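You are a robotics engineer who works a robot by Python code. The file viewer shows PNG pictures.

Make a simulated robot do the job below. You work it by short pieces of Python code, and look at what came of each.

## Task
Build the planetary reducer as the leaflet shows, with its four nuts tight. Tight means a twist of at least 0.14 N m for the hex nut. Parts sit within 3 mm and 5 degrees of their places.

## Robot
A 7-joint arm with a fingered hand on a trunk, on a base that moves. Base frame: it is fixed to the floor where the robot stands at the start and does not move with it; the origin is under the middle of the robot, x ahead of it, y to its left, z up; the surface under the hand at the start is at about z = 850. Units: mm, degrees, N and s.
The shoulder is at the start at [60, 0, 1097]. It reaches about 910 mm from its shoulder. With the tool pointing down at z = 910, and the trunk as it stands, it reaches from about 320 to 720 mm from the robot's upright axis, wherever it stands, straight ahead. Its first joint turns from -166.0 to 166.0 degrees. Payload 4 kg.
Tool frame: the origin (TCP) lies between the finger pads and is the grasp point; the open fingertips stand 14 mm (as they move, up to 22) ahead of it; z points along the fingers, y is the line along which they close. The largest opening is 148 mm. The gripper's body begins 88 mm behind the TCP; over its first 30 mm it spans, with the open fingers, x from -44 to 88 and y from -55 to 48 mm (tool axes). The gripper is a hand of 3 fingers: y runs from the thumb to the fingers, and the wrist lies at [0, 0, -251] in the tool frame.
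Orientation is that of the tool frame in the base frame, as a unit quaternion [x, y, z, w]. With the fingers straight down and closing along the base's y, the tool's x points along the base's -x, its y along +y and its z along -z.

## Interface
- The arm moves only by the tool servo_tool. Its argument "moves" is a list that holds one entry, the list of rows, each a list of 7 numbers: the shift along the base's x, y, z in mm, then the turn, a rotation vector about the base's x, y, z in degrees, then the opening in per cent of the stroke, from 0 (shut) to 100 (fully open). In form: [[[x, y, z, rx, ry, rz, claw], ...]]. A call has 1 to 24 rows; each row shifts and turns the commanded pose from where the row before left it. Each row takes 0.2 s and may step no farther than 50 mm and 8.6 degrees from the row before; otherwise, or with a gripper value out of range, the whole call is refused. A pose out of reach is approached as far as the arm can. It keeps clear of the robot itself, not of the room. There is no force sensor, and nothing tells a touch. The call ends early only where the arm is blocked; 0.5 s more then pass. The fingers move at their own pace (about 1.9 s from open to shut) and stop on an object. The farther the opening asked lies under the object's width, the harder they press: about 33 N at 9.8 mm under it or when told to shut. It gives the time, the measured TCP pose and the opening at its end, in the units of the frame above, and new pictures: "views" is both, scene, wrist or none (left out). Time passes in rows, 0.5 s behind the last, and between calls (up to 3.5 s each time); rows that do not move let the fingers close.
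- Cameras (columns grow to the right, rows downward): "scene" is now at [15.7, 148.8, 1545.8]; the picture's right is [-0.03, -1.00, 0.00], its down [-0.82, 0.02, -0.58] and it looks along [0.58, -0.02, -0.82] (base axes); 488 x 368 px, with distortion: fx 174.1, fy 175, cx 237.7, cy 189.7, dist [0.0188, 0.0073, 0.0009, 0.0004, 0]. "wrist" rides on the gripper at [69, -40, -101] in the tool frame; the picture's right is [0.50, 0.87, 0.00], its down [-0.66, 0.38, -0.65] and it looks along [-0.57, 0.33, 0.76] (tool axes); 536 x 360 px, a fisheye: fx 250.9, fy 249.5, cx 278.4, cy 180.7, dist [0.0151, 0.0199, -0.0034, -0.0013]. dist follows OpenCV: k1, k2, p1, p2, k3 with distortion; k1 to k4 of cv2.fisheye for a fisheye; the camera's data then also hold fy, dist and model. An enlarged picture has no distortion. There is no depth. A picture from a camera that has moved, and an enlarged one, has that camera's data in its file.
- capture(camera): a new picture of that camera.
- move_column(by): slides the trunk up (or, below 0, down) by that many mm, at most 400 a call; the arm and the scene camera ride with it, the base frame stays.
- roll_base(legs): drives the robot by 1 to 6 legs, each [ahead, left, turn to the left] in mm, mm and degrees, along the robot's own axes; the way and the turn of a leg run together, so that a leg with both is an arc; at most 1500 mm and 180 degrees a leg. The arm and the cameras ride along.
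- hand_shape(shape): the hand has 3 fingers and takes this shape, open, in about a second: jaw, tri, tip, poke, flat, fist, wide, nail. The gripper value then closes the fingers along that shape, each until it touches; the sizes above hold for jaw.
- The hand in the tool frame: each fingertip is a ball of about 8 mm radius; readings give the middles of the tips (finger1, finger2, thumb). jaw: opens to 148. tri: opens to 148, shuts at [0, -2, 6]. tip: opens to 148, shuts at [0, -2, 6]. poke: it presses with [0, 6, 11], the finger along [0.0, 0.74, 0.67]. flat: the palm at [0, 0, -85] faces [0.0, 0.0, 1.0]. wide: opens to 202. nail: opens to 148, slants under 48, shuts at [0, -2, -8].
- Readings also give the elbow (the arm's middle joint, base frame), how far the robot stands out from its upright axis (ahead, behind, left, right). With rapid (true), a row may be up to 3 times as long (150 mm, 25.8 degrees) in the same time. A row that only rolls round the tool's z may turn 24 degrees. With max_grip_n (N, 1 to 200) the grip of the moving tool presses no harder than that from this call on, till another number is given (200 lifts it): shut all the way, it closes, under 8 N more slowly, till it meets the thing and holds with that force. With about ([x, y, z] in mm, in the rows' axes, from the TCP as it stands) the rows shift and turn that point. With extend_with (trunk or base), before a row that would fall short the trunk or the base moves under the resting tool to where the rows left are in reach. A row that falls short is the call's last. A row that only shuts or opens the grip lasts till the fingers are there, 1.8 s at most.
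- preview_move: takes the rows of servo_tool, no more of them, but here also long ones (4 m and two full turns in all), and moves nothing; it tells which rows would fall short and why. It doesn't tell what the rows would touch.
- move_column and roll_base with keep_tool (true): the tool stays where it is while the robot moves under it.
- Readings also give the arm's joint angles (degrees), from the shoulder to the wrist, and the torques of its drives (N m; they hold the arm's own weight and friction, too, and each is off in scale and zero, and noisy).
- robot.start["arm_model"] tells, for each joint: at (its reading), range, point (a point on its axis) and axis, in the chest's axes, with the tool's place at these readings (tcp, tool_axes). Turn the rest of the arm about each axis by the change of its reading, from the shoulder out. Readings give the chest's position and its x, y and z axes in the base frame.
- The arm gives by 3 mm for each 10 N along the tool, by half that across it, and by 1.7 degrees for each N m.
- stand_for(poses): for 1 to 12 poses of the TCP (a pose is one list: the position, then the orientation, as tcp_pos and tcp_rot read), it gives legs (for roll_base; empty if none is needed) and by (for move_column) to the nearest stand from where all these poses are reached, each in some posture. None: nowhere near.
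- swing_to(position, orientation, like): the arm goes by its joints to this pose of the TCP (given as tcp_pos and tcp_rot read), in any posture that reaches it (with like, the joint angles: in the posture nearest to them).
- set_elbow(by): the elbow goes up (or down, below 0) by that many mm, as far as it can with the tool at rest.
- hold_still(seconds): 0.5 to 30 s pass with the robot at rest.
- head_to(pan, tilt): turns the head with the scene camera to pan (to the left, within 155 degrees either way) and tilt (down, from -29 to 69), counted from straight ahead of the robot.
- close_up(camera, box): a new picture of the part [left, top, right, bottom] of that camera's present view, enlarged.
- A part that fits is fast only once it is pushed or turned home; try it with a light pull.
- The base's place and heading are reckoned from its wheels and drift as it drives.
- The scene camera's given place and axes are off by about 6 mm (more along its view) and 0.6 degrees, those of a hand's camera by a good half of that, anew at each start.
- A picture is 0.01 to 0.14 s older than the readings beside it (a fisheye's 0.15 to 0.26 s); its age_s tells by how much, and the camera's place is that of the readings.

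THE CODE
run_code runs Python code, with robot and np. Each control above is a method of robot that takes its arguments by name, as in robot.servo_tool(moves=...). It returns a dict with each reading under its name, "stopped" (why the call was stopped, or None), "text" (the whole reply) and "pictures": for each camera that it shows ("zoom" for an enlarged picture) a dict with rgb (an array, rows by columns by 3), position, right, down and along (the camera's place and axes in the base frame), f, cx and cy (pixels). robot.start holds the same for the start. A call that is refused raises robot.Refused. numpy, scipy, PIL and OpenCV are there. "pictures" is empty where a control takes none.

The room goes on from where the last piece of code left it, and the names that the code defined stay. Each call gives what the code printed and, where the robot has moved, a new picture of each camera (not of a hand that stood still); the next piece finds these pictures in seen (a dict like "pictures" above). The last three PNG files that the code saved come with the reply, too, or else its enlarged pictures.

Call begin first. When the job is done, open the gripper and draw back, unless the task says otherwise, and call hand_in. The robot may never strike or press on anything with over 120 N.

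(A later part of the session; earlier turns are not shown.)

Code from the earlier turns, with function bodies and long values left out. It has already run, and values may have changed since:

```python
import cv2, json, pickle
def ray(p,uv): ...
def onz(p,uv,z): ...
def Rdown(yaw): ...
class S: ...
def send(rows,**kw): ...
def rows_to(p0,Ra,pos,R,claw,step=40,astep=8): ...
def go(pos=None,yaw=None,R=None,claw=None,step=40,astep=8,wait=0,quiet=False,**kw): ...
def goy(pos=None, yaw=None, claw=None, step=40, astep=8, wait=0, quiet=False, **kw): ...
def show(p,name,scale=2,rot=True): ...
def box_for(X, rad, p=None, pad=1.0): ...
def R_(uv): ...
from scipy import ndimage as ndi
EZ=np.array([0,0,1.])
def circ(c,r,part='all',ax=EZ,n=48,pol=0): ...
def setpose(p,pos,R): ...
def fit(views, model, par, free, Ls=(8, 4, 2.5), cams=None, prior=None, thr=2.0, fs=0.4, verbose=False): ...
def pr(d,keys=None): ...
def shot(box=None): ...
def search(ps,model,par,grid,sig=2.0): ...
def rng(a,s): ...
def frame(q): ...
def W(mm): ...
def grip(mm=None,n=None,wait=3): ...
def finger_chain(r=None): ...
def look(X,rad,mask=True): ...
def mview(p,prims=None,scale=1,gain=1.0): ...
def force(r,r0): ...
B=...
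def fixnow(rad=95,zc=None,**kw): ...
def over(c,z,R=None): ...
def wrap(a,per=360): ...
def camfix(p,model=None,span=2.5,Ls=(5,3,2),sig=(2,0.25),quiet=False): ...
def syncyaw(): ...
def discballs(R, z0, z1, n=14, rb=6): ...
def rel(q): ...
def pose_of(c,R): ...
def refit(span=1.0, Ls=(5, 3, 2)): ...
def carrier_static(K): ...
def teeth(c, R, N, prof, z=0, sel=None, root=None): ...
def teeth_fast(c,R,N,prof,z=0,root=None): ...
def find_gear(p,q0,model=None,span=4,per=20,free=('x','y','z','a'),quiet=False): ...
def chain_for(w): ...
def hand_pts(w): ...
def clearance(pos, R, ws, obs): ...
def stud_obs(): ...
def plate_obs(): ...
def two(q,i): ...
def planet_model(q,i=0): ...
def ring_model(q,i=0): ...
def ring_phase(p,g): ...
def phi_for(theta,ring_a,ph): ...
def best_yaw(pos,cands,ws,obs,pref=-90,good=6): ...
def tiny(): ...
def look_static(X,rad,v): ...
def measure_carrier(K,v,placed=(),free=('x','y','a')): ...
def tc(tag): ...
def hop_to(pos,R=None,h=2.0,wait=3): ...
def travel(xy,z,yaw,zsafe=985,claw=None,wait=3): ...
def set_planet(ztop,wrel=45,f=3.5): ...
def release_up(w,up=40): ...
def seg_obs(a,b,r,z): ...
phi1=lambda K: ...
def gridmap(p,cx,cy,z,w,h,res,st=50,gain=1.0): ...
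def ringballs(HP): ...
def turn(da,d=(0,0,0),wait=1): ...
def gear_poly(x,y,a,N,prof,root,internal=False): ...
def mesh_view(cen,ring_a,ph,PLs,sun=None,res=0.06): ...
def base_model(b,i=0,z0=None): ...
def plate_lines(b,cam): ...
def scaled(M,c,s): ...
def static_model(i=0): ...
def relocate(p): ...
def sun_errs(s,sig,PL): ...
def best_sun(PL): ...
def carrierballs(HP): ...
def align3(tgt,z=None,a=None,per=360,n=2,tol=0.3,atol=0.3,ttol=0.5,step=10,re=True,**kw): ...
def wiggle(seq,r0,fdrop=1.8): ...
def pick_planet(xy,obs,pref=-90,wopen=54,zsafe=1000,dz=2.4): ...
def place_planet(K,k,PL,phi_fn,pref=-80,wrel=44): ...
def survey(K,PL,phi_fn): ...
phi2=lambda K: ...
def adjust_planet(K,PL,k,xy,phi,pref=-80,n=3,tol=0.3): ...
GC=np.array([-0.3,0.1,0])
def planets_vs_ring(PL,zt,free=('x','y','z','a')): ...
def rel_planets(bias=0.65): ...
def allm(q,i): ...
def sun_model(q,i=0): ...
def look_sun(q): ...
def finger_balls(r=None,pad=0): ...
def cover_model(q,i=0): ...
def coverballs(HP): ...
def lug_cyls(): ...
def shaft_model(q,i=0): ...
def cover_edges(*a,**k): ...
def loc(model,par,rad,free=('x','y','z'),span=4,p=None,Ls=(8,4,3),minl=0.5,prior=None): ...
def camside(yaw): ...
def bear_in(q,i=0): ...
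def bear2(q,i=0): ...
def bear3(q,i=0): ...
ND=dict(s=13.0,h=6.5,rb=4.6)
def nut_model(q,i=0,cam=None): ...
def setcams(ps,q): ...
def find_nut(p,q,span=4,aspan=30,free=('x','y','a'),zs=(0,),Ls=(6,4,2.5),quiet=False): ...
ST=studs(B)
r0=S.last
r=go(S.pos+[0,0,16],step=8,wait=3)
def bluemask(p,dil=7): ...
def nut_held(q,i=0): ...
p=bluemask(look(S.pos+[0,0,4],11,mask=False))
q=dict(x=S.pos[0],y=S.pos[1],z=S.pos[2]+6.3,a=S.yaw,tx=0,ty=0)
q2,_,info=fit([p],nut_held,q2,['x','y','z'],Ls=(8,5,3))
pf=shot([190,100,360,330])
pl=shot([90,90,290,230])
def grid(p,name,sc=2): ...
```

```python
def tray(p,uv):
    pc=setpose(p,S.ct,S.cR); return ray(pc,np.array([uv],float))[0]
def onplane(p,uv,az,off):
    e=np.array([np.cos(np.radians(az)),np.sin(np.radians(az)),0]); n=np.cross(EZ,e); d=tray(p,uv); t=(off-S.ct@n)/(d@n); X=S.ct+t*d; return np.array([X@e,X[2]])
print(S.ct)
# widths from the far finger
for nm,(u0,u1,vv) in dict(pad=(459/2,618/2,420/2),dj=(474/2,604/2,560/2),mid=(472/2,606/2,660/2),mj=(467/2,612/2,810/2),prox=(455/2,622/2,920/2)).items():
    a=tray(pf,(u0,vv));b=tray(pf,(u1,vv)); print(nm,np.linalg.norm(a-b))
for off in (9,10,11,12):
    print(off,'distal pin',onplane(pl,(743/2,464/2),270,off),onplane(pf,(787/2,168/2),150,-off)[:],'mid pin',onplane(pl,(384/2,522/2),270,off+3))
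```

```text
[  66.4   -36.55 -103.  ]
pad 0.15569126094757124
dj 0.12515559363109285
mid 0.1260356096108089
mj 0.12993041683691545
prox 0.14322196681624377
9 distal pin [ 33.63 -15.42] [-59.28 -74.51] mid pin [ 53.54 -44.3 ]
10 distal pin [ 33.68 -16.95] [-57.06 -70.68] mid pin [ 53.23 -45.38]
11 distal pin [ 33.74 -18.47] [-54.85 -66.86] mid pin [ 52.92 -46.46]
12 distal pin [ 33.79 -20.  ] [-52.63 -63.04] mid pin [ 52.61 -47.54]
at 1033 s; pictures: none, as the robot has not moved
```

```python
_fc_tri=globals().get('_fc_tri',finger_chain)
def finger_chain(r=None):
    r=r or S.last
    if r.get('shape')!='nail' or r['gripper_width']>52: return _fc_tri(r)
    out=[]
    for tip,az in zip(r['fingertips'],(30,150,270)):
        e=np.array([np.cos(np.radians(az)),np.sin(np.radians(az)),0]); rt=float(np.array(tip)@e)
        out.append([q[0]*e+q[1]*EZ for q in ((40.5,-83.5),(54+0.55*(rt-12.3),-44),(rt+21.3,-16),(rt,tip[2]))])
    return out
S.heldballs=np.array([[0,0,-3,8.5]])
NUTHP=np.array([GC[0],GC[1],0.])*0
def toolfix(quiet=True,**kw):
    v=fixnow(quiet=quiet,zc=905,**kw); S.v=v; t,Rt=v['tool']; return t+Rt@NUTHP,Rt,v
k=1; phi=B['a']+45+90*k; y0=32.55+8
go([S.pos[0],S.pos[1],975],step=25,quiet=True)
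goy([*(ST[k]+[-25,40]),975],yaw=y0,quiet=True,step=25); r=goy([*ST[k],970],step=15,wait=4)
t,Rt,v=toolfix(False); print(t-[*ST[k],0])
show(mview(v,static_model()),'a.png',1)
p=look_static([*ST[k],945],20,v); show(mview(p,base_model(B),gain=1.3),'b.png',1)
```

```text
t=1039 cmd [606.84 -33.06 970.  ] yaw 40.5 | err [-0.44  1.61  1.1 ] [0.39 0.27 0.05] | w 0.0 | stop None
  camfix: tool-cmd [-0.84  0.84 -0.25] [ 0.53  0.21 -0.05] inl 0.53 mad 0.26
[ -0.84   0.84 969.75]
at 1039 s; pictures: scene, wrist, a.png, b.png
```

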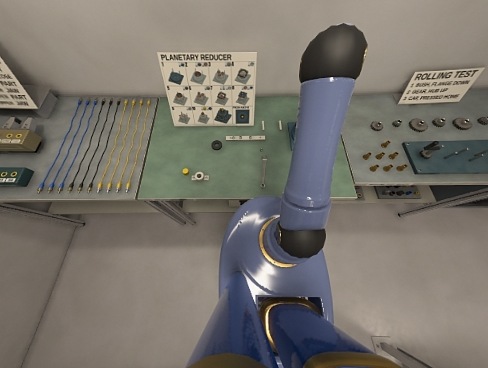

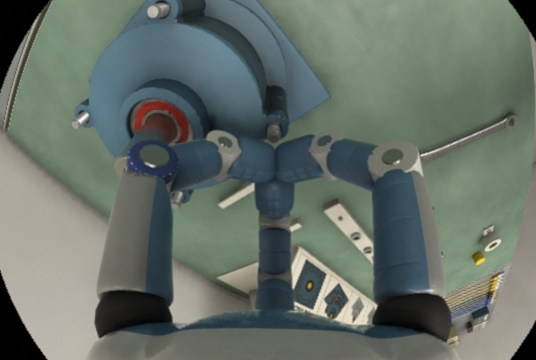

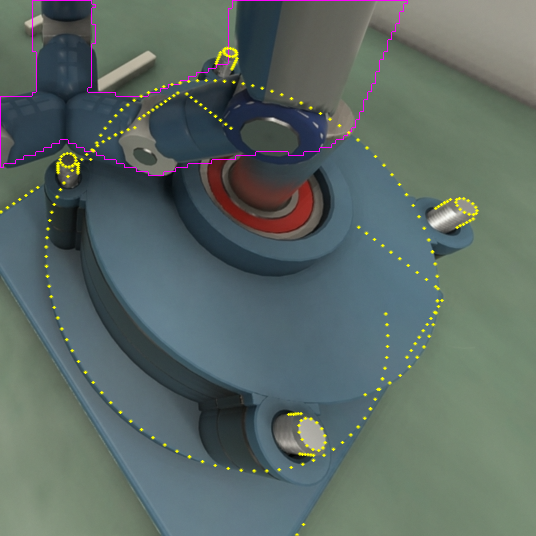

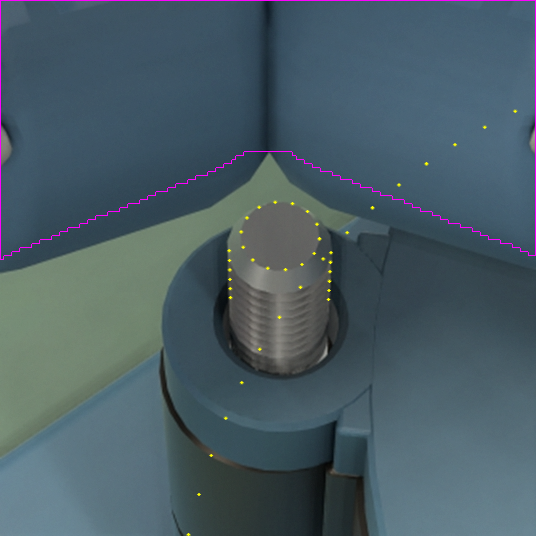

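```python
S.heldballs=None
goy([*ST[k],1035],step=25,quiet=True); r=goy([610,90,1010],yaw=-12,claw=100,wait=8)
p=shot(); show(p,'a.png',2)
r=robot.close_up(camera='scene',box=[200,100,340,200]); ps=r['pictures']['zoom']; show(ps,'b.png',2,rot=False)
```

```text
t=1043 cmd [ 610.   90. 1010.] yaw -12.0 | err [-1.8   1.25  0.6 ] [ 0.44 -0.16  0.18] | w 147.5 | stop None
at 1043 s; pictures: scene, wrist, a.png, b.png
```

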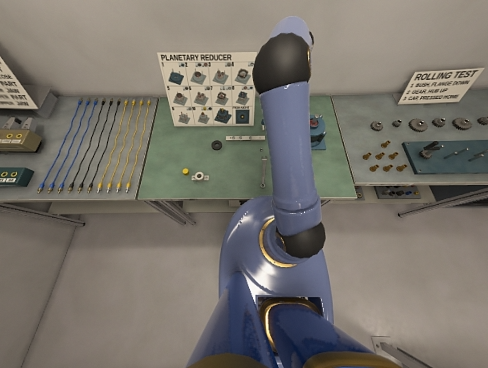

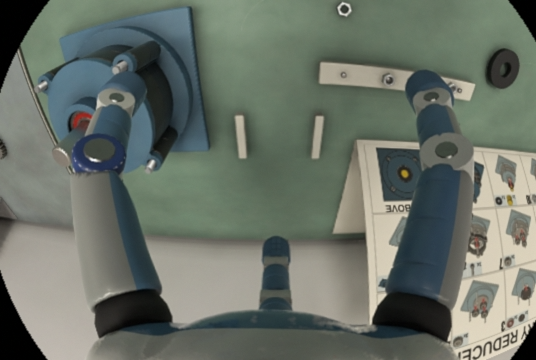

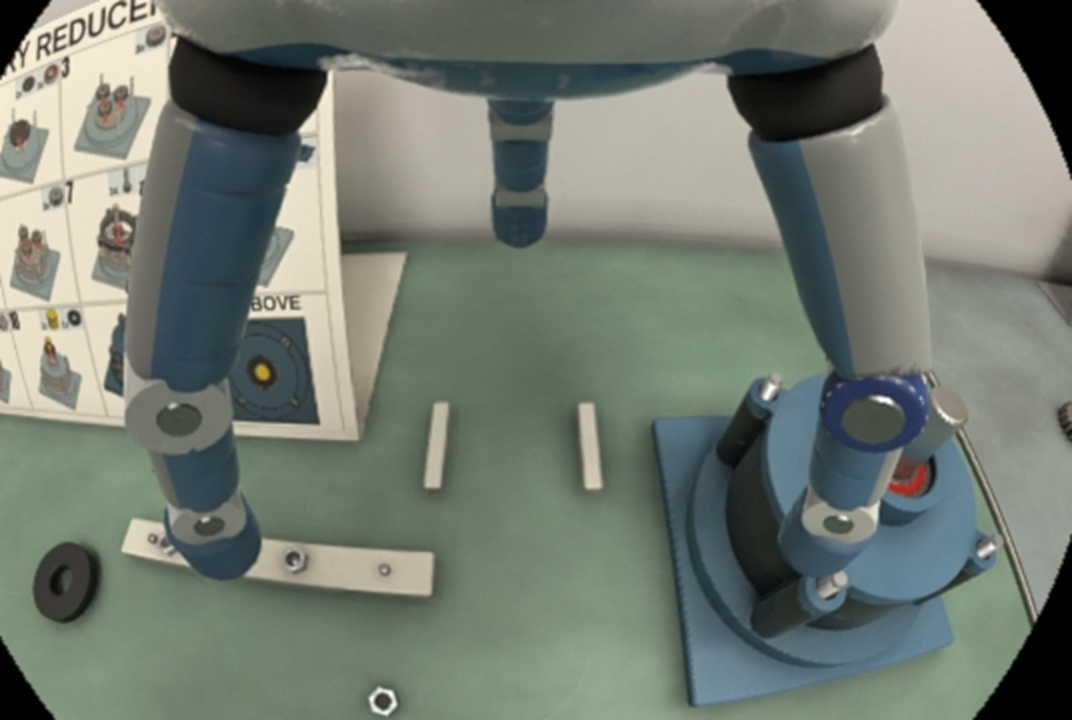

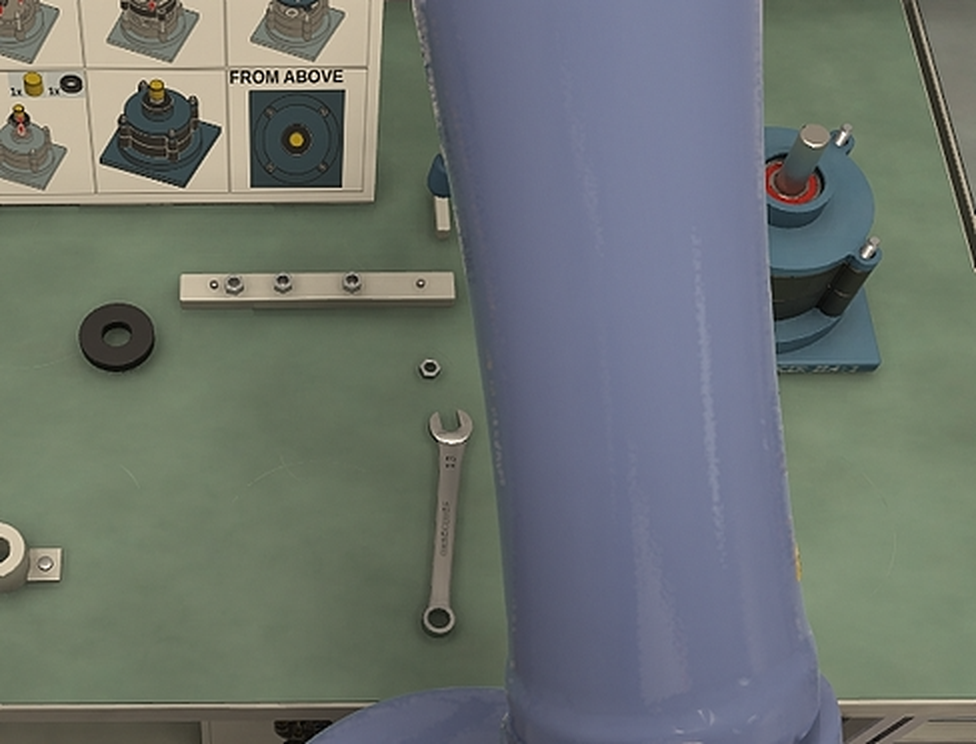

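```python
c=onz(p,np.array([[536-1-383/2,360-1-700/2]]),857)[0]; print(c)
r=goy([c[0],c[1],900],yaw=-12,claw=W(40),step=25,wait=6)
p=look([c[0],c[1],855],22,mask=False); n1=find_nut(p,dict(x=c[0],y=c[1],z=855.3,a=0),span=10,aspan=30)
n1=find_nut(p,n1,span=1.5,aspan=7.5)
show(mview(p,nut_model(n1)),'a.png',1)
```

```text
[521.46 127.87 857.  ]
t=1046 cmd [521.46 127.87 900.  ] yaw -12.0 | err [-0.96  1.59  1.1 ] [ 0.44 -0.16  0.18] | w 40.9 | stop None
  nut {'x': 520.41, 'y': 130.48, 'a': -21.39} inl 0.46 mad 0.14
  nut {'x': 521.12, 'y': 131.04, 'a': -21.33} inl 0.51 mad 0.92
at 1046 s; pictures: scene, wrist, a.png
```

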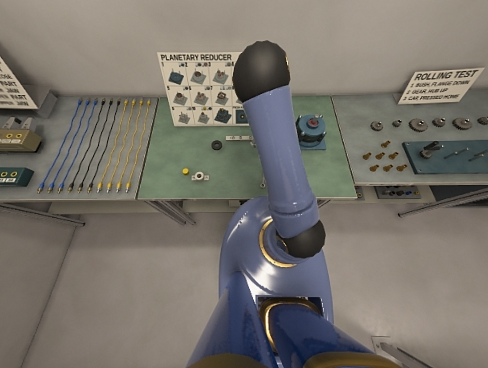

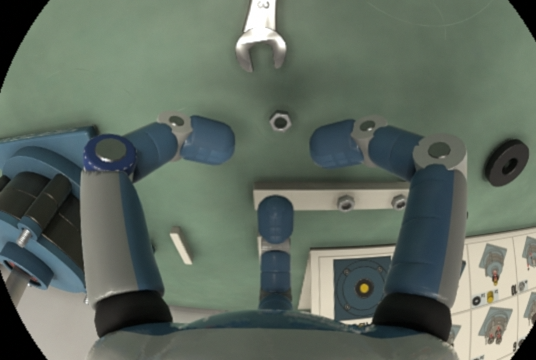

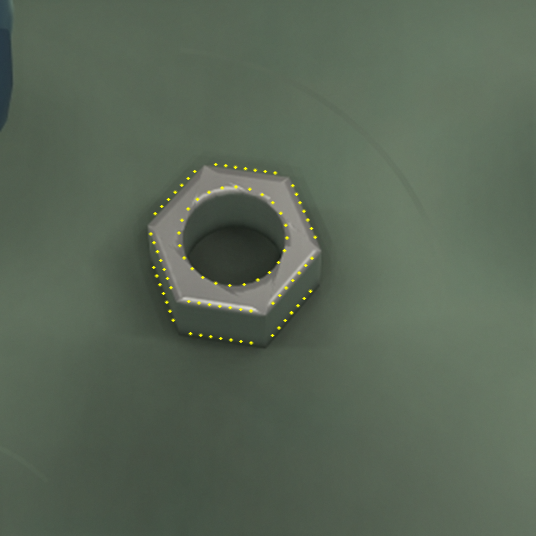

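```python
ND.update(rb=4.35)
y=-21.4
goy(over(n1,862,Rdown(y)),yaw=y,claw=W(23),step=20,wait=4,quiet=True)
p=look([n1['x'],n1['y'],853],13,mask=False); n1=find_nut(p,n1,span=2,aspan=0,free=('x','y','a'))
goy(over(n1,852),step=5,wait=3,quiet=True); r0=S.last
for z in np.arange(851,842,-1.):
    r=go([S.pos[0],S.pos[1],z],wait=1,quiet=True); F=force(r,r0); print(z,np.round(F,1),r['tcp_pos'][2],r['gripper_width'],[t[2] for t in r['fingertips']])
    if F[2]>11: break
def nutpic(name=None):
    p=shot(box_for(S.pos+[0,0,4],13)); 
    return np.clip(np.asarray(p['rgb'])*1.3,0,255).astype(np.uint8)[::-1,::-1]
def strip_(ims,name,s=0.66):
    from PIL import Image
    ims=[cv2.resize(i,None,fx=s,fy=s,interpolation=cv2.INTER_AREA) for i in ims]
    while len(ims)>4 and len(ims)%4: ims.append(ims[0]*0)
    rows=[np.hstack(ims[i:i+4]) for i in range(0,len(ims),4)]; Image.fromarray(np.vstack(rows)).save(name)
ims=[nutpic()]
r=grip(None,5,wait=5); print(np.round(force(r,r0),1)); ims.append(nutpic())
r=go([S.pos[0],S.pos[1],853],step=3,wait=2); print(r['fingertips']); ims.append(nutpic())
r=send([[0]*7]*15); print(r['gripper_width'],r['fingertips']); ims.append(nutpic())
strip_(ims,'a.png')
```

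```text
nut {'x': 522.41, 'y': 130.9, 'a': -21.36} inl 0.62 mad 0.63
851.0 [-0.2  0.1  0.5] 853.4 22.8 [-8.1, -8.2, -7.7]
850.0 [0.1 0.1 0. ] 850.8 22.8 [-8.1, -8.2, -7.7]
849.0 [ 0.1  0.1 -0.1] 850.1 22.8 [-8.1, -8.2, -7.7]
848.0 [-0.   0.   2.2] 849.9 23.2 [-8.1, -8.2, -7.7]
847.0 [-0.4 -0.1  3.4] 850.1 22.5 [-8.1, -8.2, -7.7]
846.0 [-1.3  0.  10.2] 849.9 22.9 [-7.9, -8.2, -7.7]
845.0 [-1.2 -0.   8.9] 849.7 23.7 [-9.3, -8.2, -7.7]
844.0 [-2.4  0.2 10.3] 848.2 24.0 [-9.3, -8.9, -9.6]
843.0 [-1.4  0.3 13.6] 848.4 23.7 [-8.2, -8.4, -7.7]
  grip w 13.8 [[11.3, 6.6, -9.8], [-9.8, 5.5, -8.9], [-0.4, -12.6, -9.3]] stop None
[-0.4  0.3  9.7]
t=1057 cmd [522.09 130.91 853.  ] yaw -21.4 | err [-0.69  2.04  1.  ] [ 0.3  -0.29  0.2 ] | w 11.7 | stop None
[[10.6, 6.0, -8.3], [-10.4, 5.4, -9.4], [0.0, -13.1, -8.9]]
11.3 [[10.6, 6.0, -8.3], [-10.9, 5.0, -9.7], [0.0, -13.1, -8.9]]
at 1060 s; pictures: scene, wrist, a.png
```

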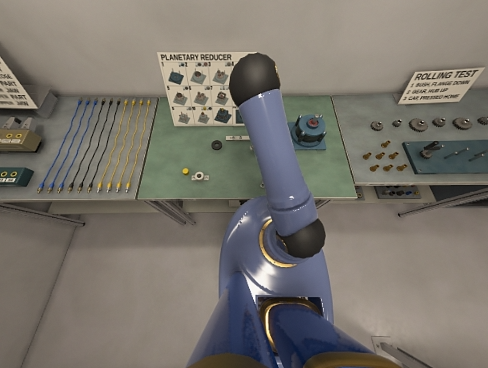

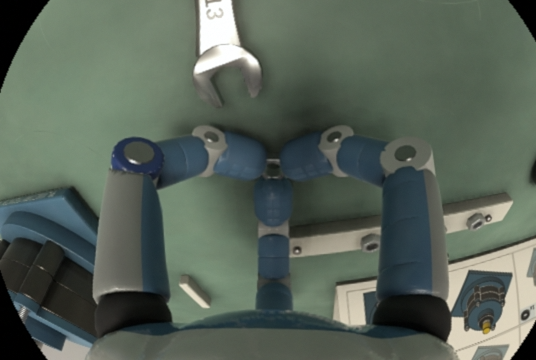

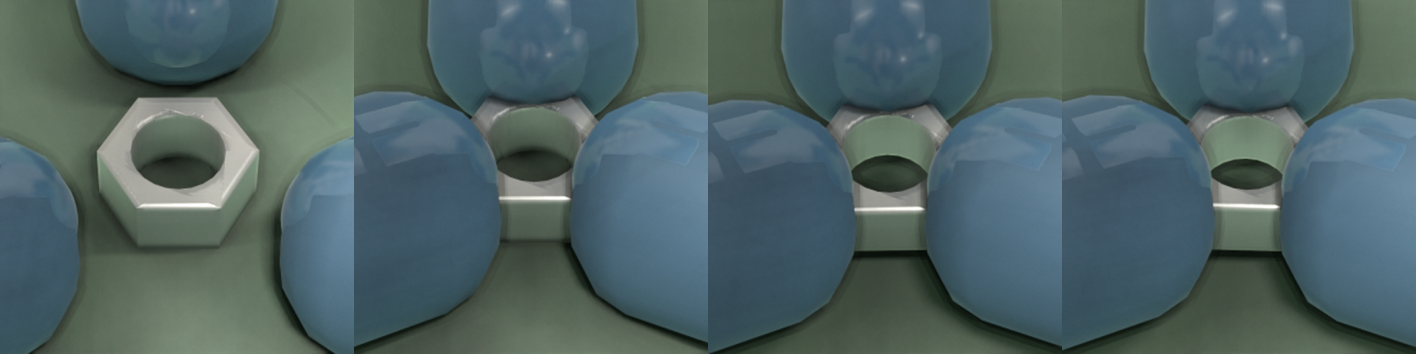

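```python
def nutmeas(im):
    g=im.astype(float); col=g[:,255:281].mean(1).mean(1); y=280+int(np.argmax(col[280:345]))
    b=(g[...,2]-g[...,0]); row=b[y-25:y+5].mean(0); m=row<12; xs=np.where(m[180:360])[0]+180
    return y,(xs.min(),xs.max()) if len(xs) else None
print([nutmeas(i) for i in ims[1:]])
ims=[]
for i in range(3):
    r=send([[0]*7]*20); ims.append(nutpic()); print(r['clock'],r['gripper_width'],nutmeas(ims[-1]))
r=send([[-8,0,0,0,0,0,0],[8,0,0,0,0,0,0]]*2+[[0]*7]*3); ims.append(nutpic()); print(r['clock'],r['gripper_width'],nutmeas(ims[-1]))
strip_(ims,'a.png')
```

```text
[(300, (np.int64(219), np.int64(330))), (316, (np.int64(221), np.int64(331))), (311, (np.int64(228), np.int64(332)))]
1064.0 9.9 (343, (np.int64(239), np.int64(317)))
1068.3 9.5 (344, (np.int64(237), np.int64(314)))
1072.4 9.6 (343, (np.int64(232), np.int64(310)))
1073.9 9.6 (342, (np.int64(232), np.int64(309)))
at 1074 s; pictures: scene, wrist, a.png
```

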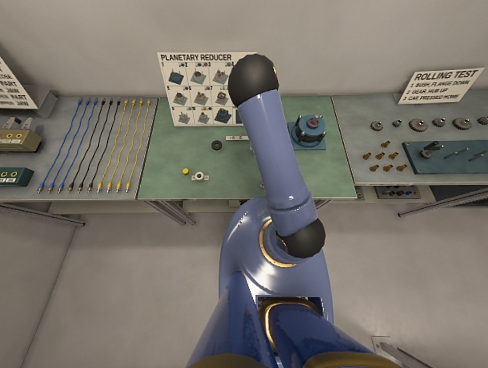

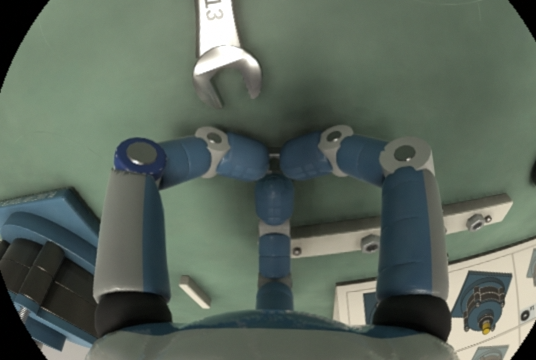

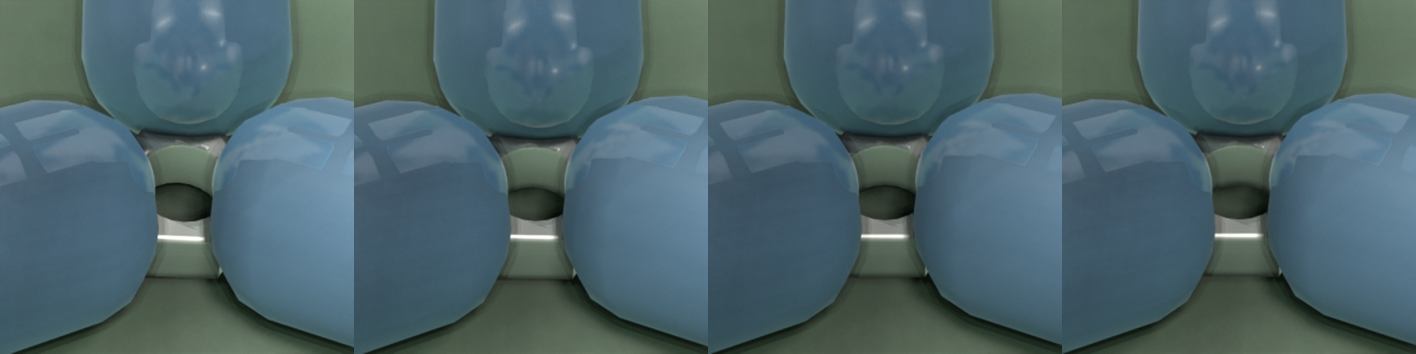

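```python
def nutmeas(im):
    g=im.astype(float); col=g[:,258:278].mean(1).mean(1); col=col-ndi.median_filter(col,21); y=285+int(np.argmax(col[285:375])); return y
def recentre(n,z=855.3):
    grip(23); goy(over(n,860),step=8,wait=3,quiet=True)
    p=look([n['x'],n['y'],z-2],13,mask=False); n=find_nut(p,dict(n,z=z),span=3,aspan=15,free=('x','y','a')); assert n['inl']>0.3
    y=S.yaw+wrap(n['a']-S.yaw,60); goy(over(n,z-3.3,Rdown(y)),yaw=y,step=5,wait=2,quiet=True); return n
def trial(n,F,zg=848.6,w=None,T=8):
    n=recentre(n); r0=S.last; go([S.pos[0],S.pos[1],zg],step=2,wait=2,quiet=True); print('  preload',np.round(force(S.last,r0),1))
    r=grip(w,F,wait=5); ims=[nutpic()]; out=[(r['gripper_width'],nutmeas(ims[-1]))]
    r=go([S.pos[0],S.pos[1],853.5],step=3,wait=2,quiet=True); ims.append(nutpic()); out.append((r['gripper_width'],nutmeas(ims[-1])))
    for i in range(T):
        r=send([[0]*6+[S.claw]]*15); ims.append(nutpic()); out.append((r['gripper_width'],nutmeas(ims[-1])))
        if out[-1][1]>345: break
    print(F,out); return n,ims
n1,ims=trial(n1,2,T=6); strip_(ims,'a.png')
```

```text
grip w 22.9 [[16.0, 9.0, -9.4], [-15.6, 9.6, -9.0], [0.2, -18.8, -8.0]] stop None
  nut {'x': 521.35, 'y': 131.09, 'a': -21.61} inl 0.80 mad 0.37
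  preload [ 0.5 -0.1 -0.8]
  grip w 11.4 [[11.7, 6.0, -8.6], [-12.3, 6.8, -8.5], [0.7, -12.8, -9.3]] stop None
2 [(11.4, 303), (11.0, 308), (10.6, 310), (10.6, 310), (10.6, 310), (10.6, 310), (10.6, 310), (10.6, 310)]
at 1099 s; pictures: scene, wrist, a.png
```

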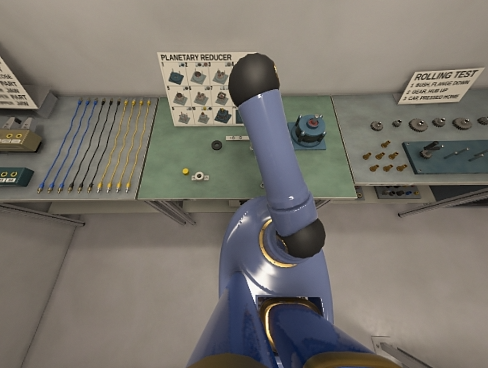

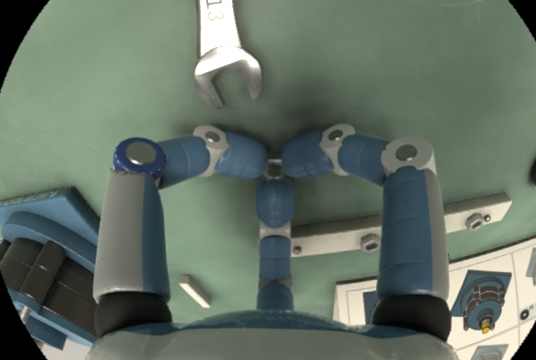

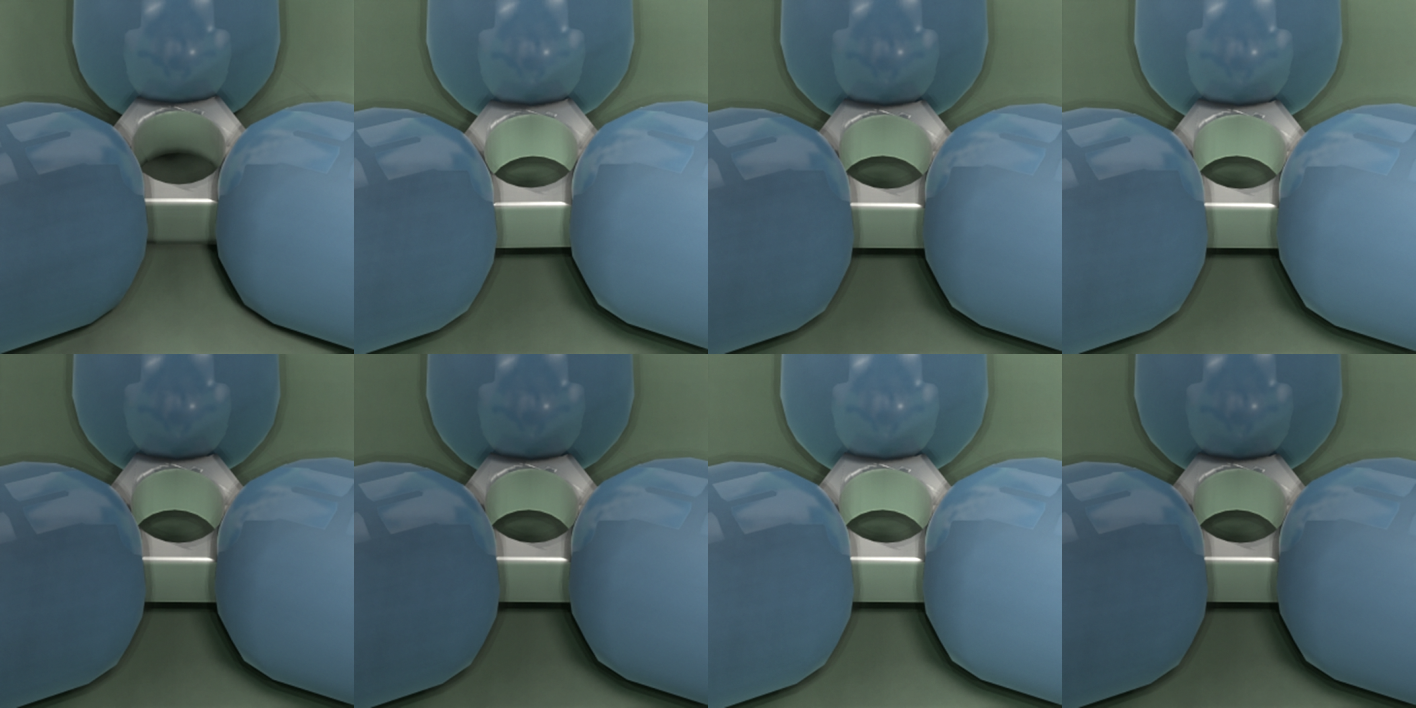

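```python
ims=[]
def chk(tag):
    ims.append(nutpic()); print(tag,S.last['clock'],S.last['gripper_width'],nutmeas(ims[-1]))
send([[0]*7]*10); chk('wait')
send([[0,-8,0,0,0,0,0],[0,8,0,0,0,0,0]]*2+[[0]*7]*3); chk('shake y')
send([[0,0,8,0,0,0,0],[0,0,-8,0,0,0,0]]*2+[[0]*7]*3); chk('shake z')
y=S.yaw; goy(yaw=y-16,quiet=True); goy(yaw=y,wait=3,quiet=True); chk('turn')
strip_(ims,'a.png')
```

```text
wait 1101.4 10.6 310
shake y 1102.9 10.6 310
shake z 1104.4 10.6 310
turn 1106.3 10.6 310
at 1106 s; pictures: scene, wrist, a.png
```

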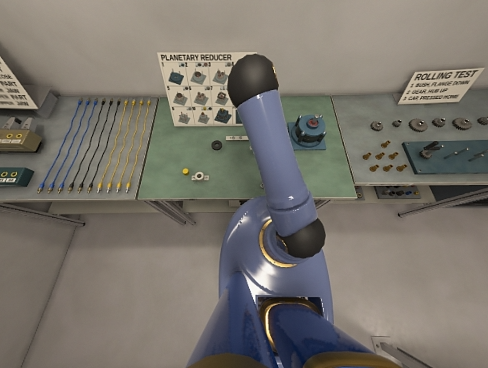

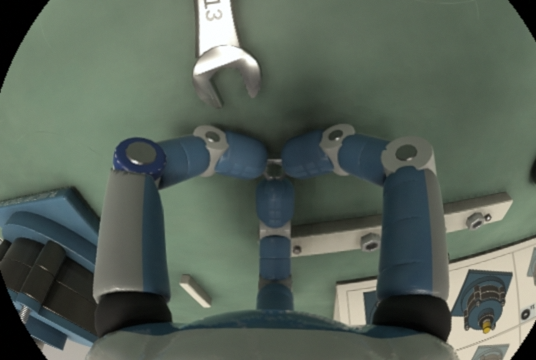

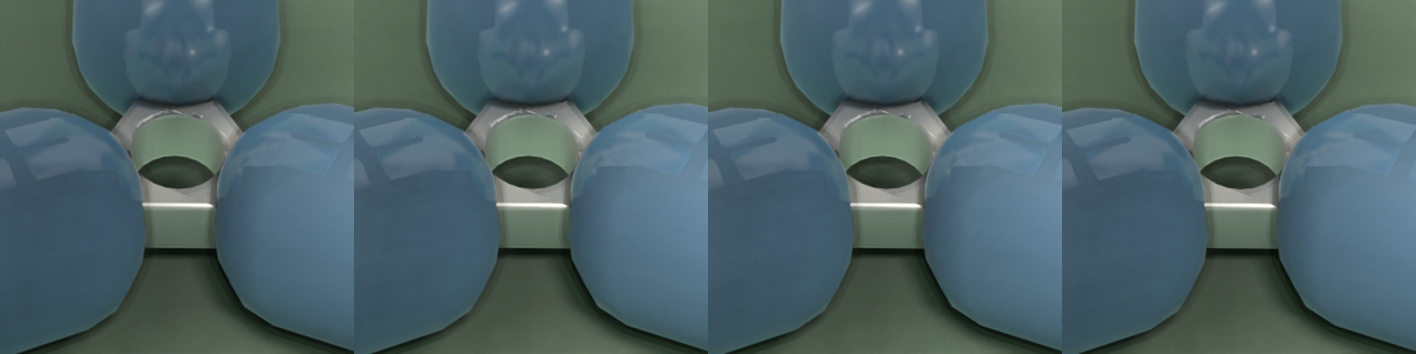

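```python
def nut_inhand(z=5.9,free=('x','y'),name=None):
    p=bluemask(look(S.pos+[0,0,4],11,mask=False),4)
    q=dict(x=S.pos[0],y=S.pos[1],z=S.pos[2]+z,a=S.yaw,tx=0,ty=0); setcams([p],q)
    q2=search(p,nut_held,q,dict(x=rng(0.9,.3),y=rng(0.9,.3)),2.5)
    q2,_,info=fit([p],nut_held,q2,list(free),Ls=(6,4,3)); d=S.R.T@(np.array([q2['x'],q2['y'],q2['z']])-S.pos)
    print('  nut in hand',np.round(d,2),'a %.1f'%(q2['a']-S.yaw),'inl %.2f mad %.2f'%(info['inl'][0],info['mad'][0]))
    if name: show(mview(p,nut_held(q2),gain=1.4),name,1)
    return d
d=nut_inhand(name='a.png'); nut_inhand(free=('x','y','z','a'))
go(S.pos+[0,0,24],step=8,quiet=True); r=go([S.pos[0],S.pos[1],975],step=14,quiet=True); print(r['gripper_width'])
r=goy([*(ST[1]+[-25,40]),975],yaw=y0,quiet=True,step=14,astep=6); print(r['gripper_width']); r=goy([*ST[1],970],step=10,wait=4)
S.heldballs=np.array([[0,0,-3,8.5]])
d=nut_inhand(name='b.png'); t,Rt,v=toolfix(False); print(t-[*ST[1],0])
p=look_static([*ST[1],945],20,v); show(mview(p,base_model(B),gain=1.3),'c.png',1)
```

```text
nut in hand [-0.7   0.18 -5.9 ] a 0.0 inl 0.25 mad 0.90
  nut in hand [ 0.61 -0.37 -7.6 ] a 0.1 inl 0.35 mad 0.61
10.7
0.3
t=1114 cmd [606.84 -33.06 970.  ] yaw 40.6 | err [-1.74 -0.49  0.8 ] [ 0.5   0.31 -0.05] | w 0.3 | stop None
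  nut in hand [ 1.27 -0.1  -5.9 ] a 0.0 inl 0.00 mad 9.00
  camfix: tool-cmd [-1.81  1.06  0.9 ] [ 0.74  0.36 -0.14] inl 0.49 mad 0.26
[ -1.81   1.06 970.9 ]
at 1114 s; pictures: scene, wrist, a.png, b.png, c.png
```

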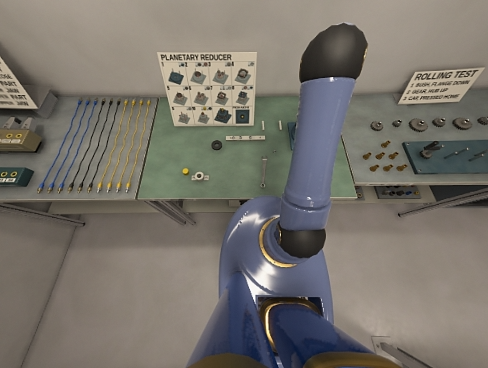

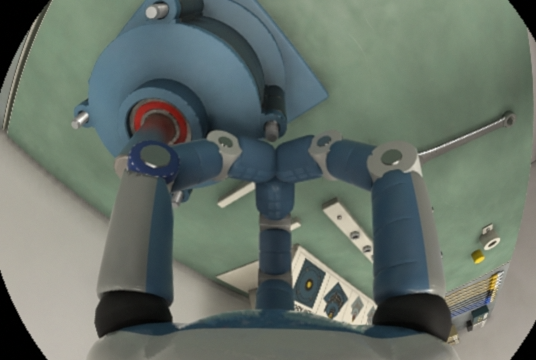

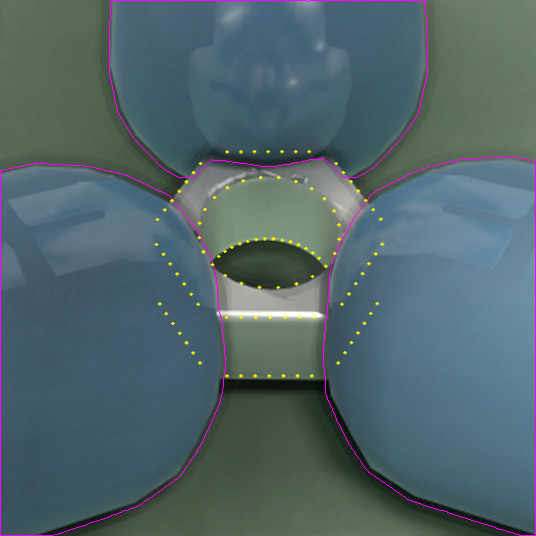

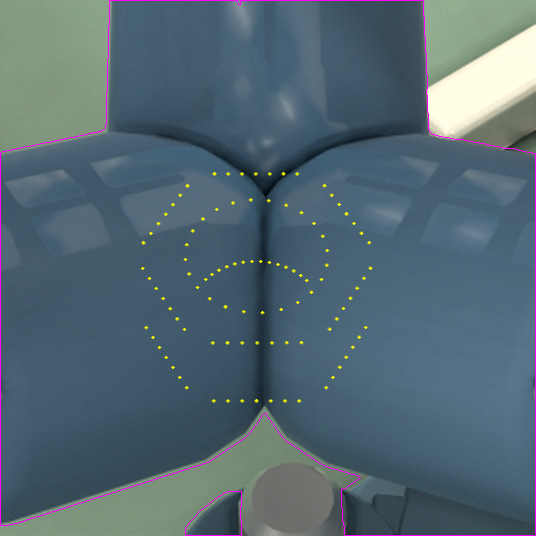

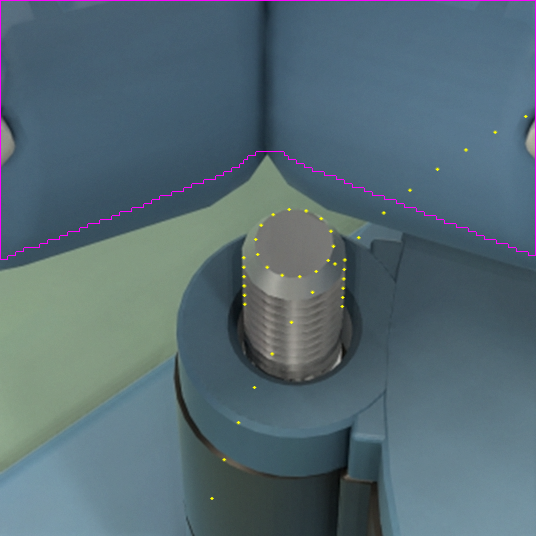

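```python
S.heldballs=None
print(n1)
goy([*(ST[1]+[-25,40]),975],quiet=True,step=25); goy([n1['x'],n1['y'],975],yaw=-21.4,claw=W(40),quiet=True); r=goy([n1['x'],n1['y'],900],step=25,wait=4)
p=look([n1['x'],n1['y'],855],40,mask=False); show(mview(p,[circ([n1['x'],n1['y'],855.3],7.5)]),'a.png',1)
import dis
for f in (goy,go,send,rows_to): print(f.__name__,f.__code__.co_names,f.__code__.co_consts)
```

```text
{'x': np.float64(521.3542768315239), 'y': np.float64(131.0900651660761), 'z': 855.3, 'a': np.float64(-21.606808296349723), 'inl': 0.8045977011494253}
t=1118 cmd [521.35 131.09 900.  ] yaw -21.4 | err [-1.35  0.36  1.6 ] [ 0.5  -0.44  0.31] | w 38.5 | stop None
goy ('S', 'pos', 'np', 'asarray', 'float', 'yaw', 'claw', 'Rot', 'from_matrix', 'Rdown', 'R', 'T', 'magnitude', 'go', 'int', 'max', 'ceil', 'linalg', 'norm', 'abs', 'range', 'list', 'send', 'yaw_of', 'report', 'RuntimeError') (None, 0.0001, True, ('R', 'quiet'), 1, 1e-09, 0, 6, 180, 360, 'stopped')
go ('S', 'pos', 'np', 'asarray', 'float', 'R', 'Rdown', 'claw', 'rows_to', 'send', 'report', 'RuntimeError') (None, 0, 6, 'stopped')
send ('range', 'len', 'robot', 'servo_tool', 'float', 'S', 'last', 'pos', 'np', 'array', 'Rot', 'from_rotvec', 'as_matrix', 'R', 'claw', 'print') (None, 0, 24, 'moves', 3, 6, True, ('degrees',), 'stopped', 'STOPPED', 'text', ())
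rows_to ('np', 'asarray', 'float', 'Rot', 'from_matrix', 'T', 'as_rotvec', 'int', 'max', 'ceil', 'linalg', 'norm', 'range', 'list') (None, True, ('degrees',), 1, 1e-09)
at 1118 s; pictures: scene, wrist, a.png
```

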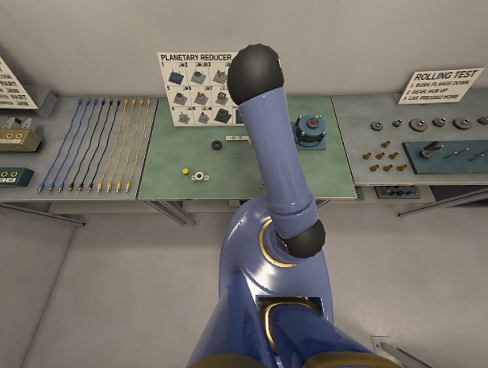

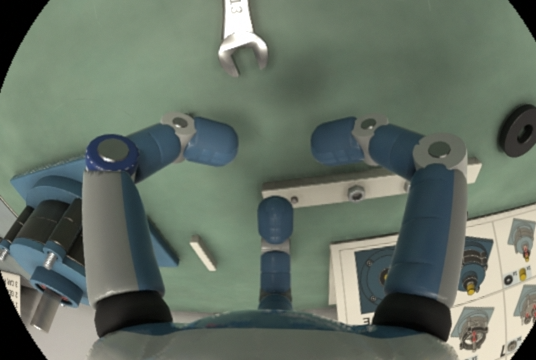

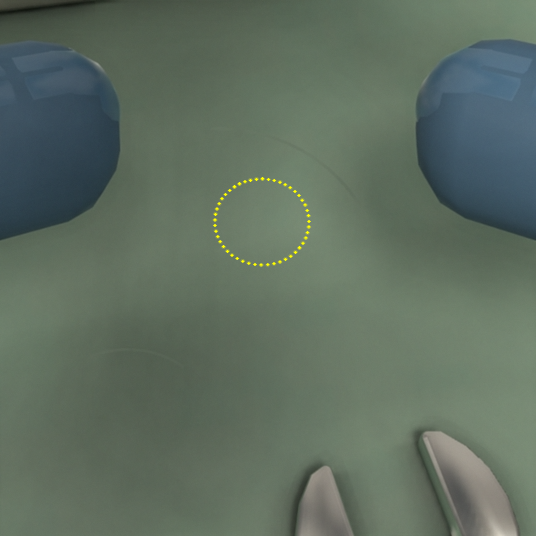

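```python
goy([n1['x'],n1['y'],1000],step=25,claw=100,quiet=True); r=goy([540,150,1040],yaw=-12,wait=6)
p=shot(); show(p,'a.png',2); pw=p
r=robot.close_up(camera='scene',box=[200,100,340,200]); ps=r['pictures']['zoom']; show(ps,'b.png',2,rot=False)
```

```text
t=1121 cmd [ 540.  150. 1040.] yaw -12.0 | err [-2.5   0.35  1.5 ] [ 0.43 -0.28 -0.06] | w 146.9 | stop None
at 1121 s; pictures: scene, wrist, a.png, b.png
```

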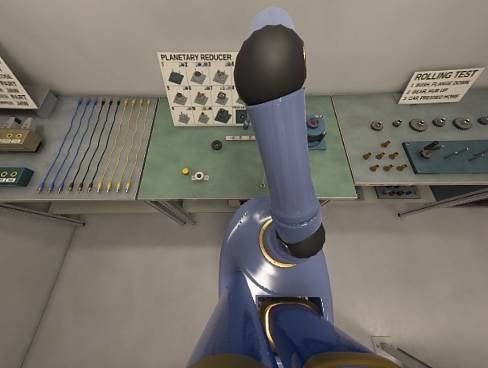

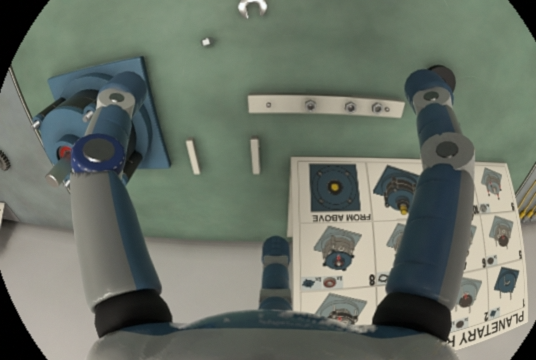

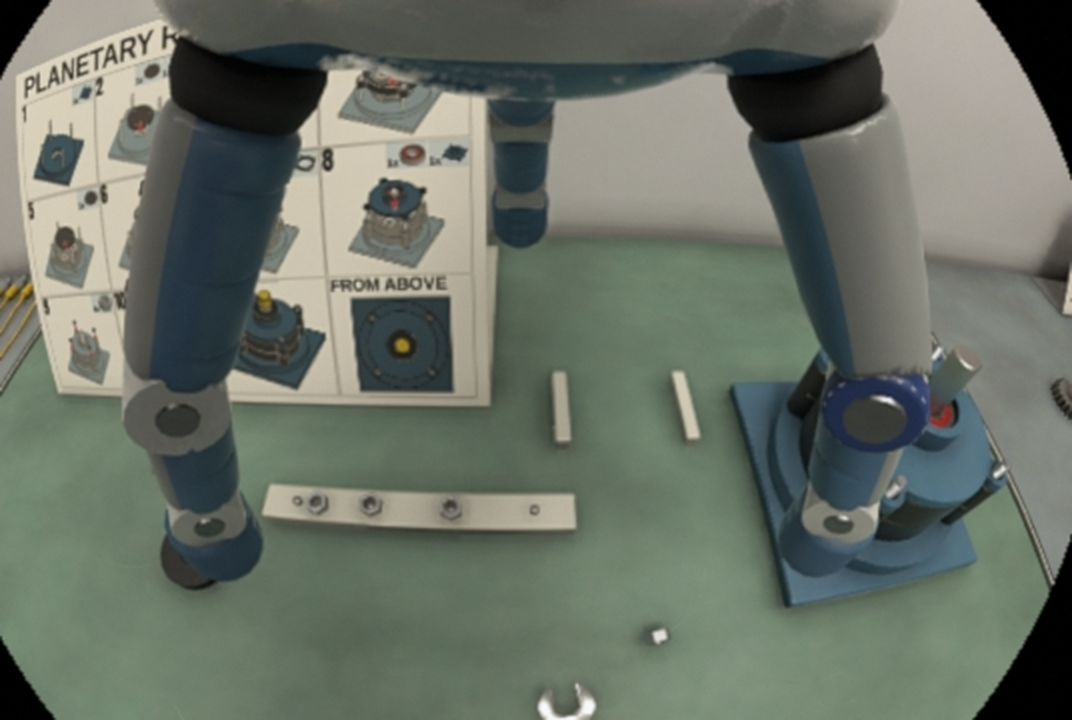

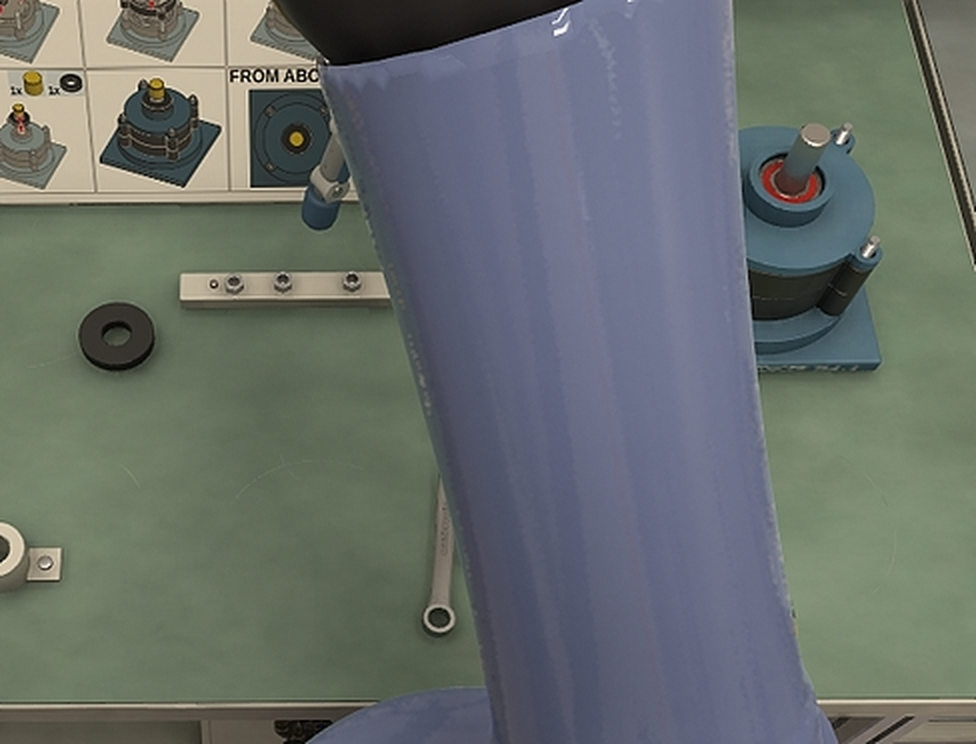

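```python
cn=onz(pw,np.array([[208.,42]]),860)[0]; print(cn)
b1=onz(pw,np.array([[255.,139],[255,173],[191,141],[196,173]]),858); print(b1)
r=goy([cn[0]+10,cn[1]+5,915],yaw=-12,claw=W(45),step=25,wait=5)
p=look([cn[0],cn[1],857],20,mask=False); pn=p; show(p,'a.png',1)
r=goy([cn[0]+5,cn[1]+5,915],yaw=-90,wait=4)
p=look([cn[0],cn[1],857],20,mask=False); pn2=p; show(p,'b.png',1)
```

```text
[529.35  67.07 860.  ]
[[638.81 151.24 858.  ]
 [694.87 165.98 858.  ]
 [666.95  66.93 858.  ]
 [722.07  80.34 858.  ]]
t=1124 cmd [539.35  72.07 915.  ] yaw -12.0 | err [-1.95  0.48  1.2 ] [ 0.44 -0.16 -0.05] | w 46.4 | stop None
t=1127 cmd [534.35  72.07 915.  ] yaw -90.0 | err [-1.55  1.08  1.2 ] [-0.24 -0.41  0.32] | w 47.2 | stop None
at 1127 s; pictures: scene, wrist, a.png, b.png
```

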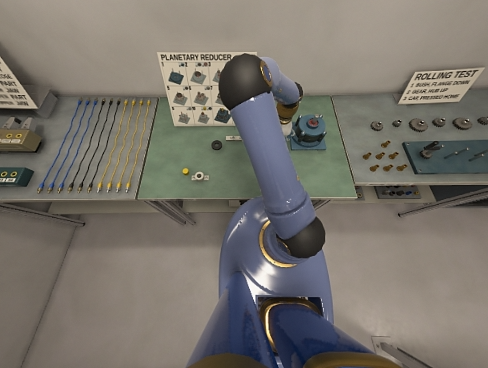

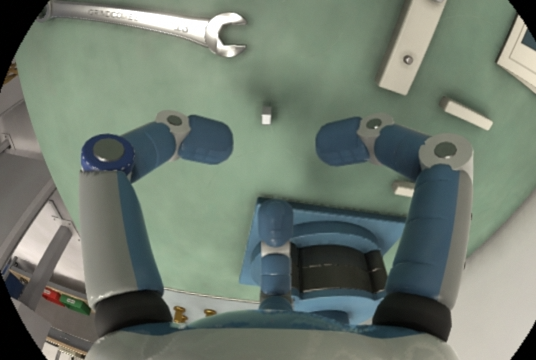

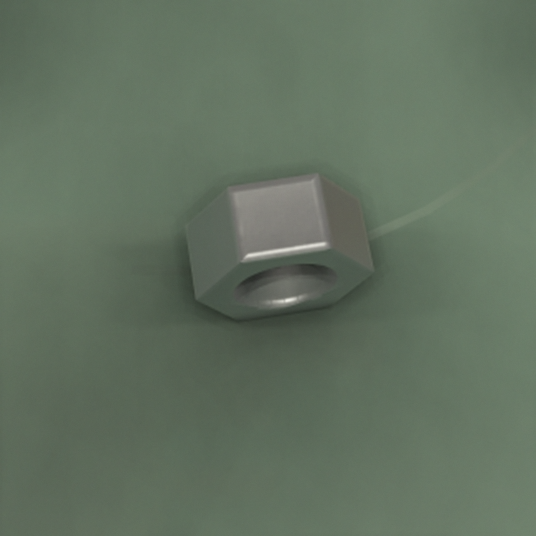

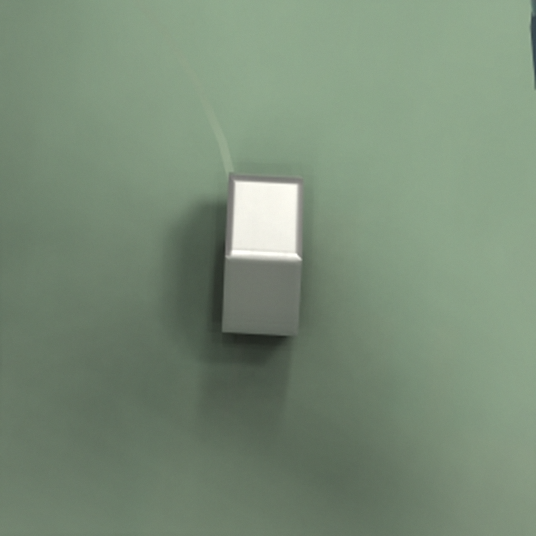

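```python
A=onz(pn2,np.array([R_((232,176)),R_((303,177)),R_((301,259)),R_((226,257))],float),862.0); print(A)
A1=onz(pn,np.array([R_((229,185)),R_((318,174)),R_((331,247)),R_((242,259))],float),862.0); print(A1)
cn=(A.mean(0)+A1.mean(0))/2; d=(A[1]-A[0]+A[2]-A[3]); az=np.degrees(np.arctan2(d[1],d[0])); print(cn,az)
az=wrap(az-27,180)+27; e=np.array([np.cos(np.radians(az)),np.sin(np.radians(az))])
goy([cn[0],cn[1],890],yaw=az-30,claw=W(46),quiet=True)
goy([*(cn[:2]-12*e),853],step=12,wait=2,quiet=True)
r=goy([*(cn[:2]-(23.4-3.25+9)*e),853],step=3,wait=2)
r=goy([*(cn[:2]-22*e),858],step=5,quiet=True); r=goy([*(cn[:2]-10*e),880],step=15,wait=4,quiet=True)
p=look([*(cn[:2]-10*e),854],22,mask=False); show(p,'a.png',1)
```

```text
[[533.76  65.02 862.  ]
 [528.44  62.07 862.  ]
 [525.12  68.83 862.  ]
 [530.62  71.8  862.  ]]
[[531.18  71.07 862.  ]
 [534.34  64.37 862.  ]
 [528.75  61.65 862.  ]
 [525.61  68.17 862.  ]]
[529.73  66.62 862.  ] -151.3391245216714
t=1133 cmd [504.15  52.64 853.  ] yaw -1.3 | err [-2.25 -0.99  1.3 ] [ 0.34 -0.35  0.08] | w 47.9 | stop None
at 1135 s; pictures: scene, wrist, a.png
```

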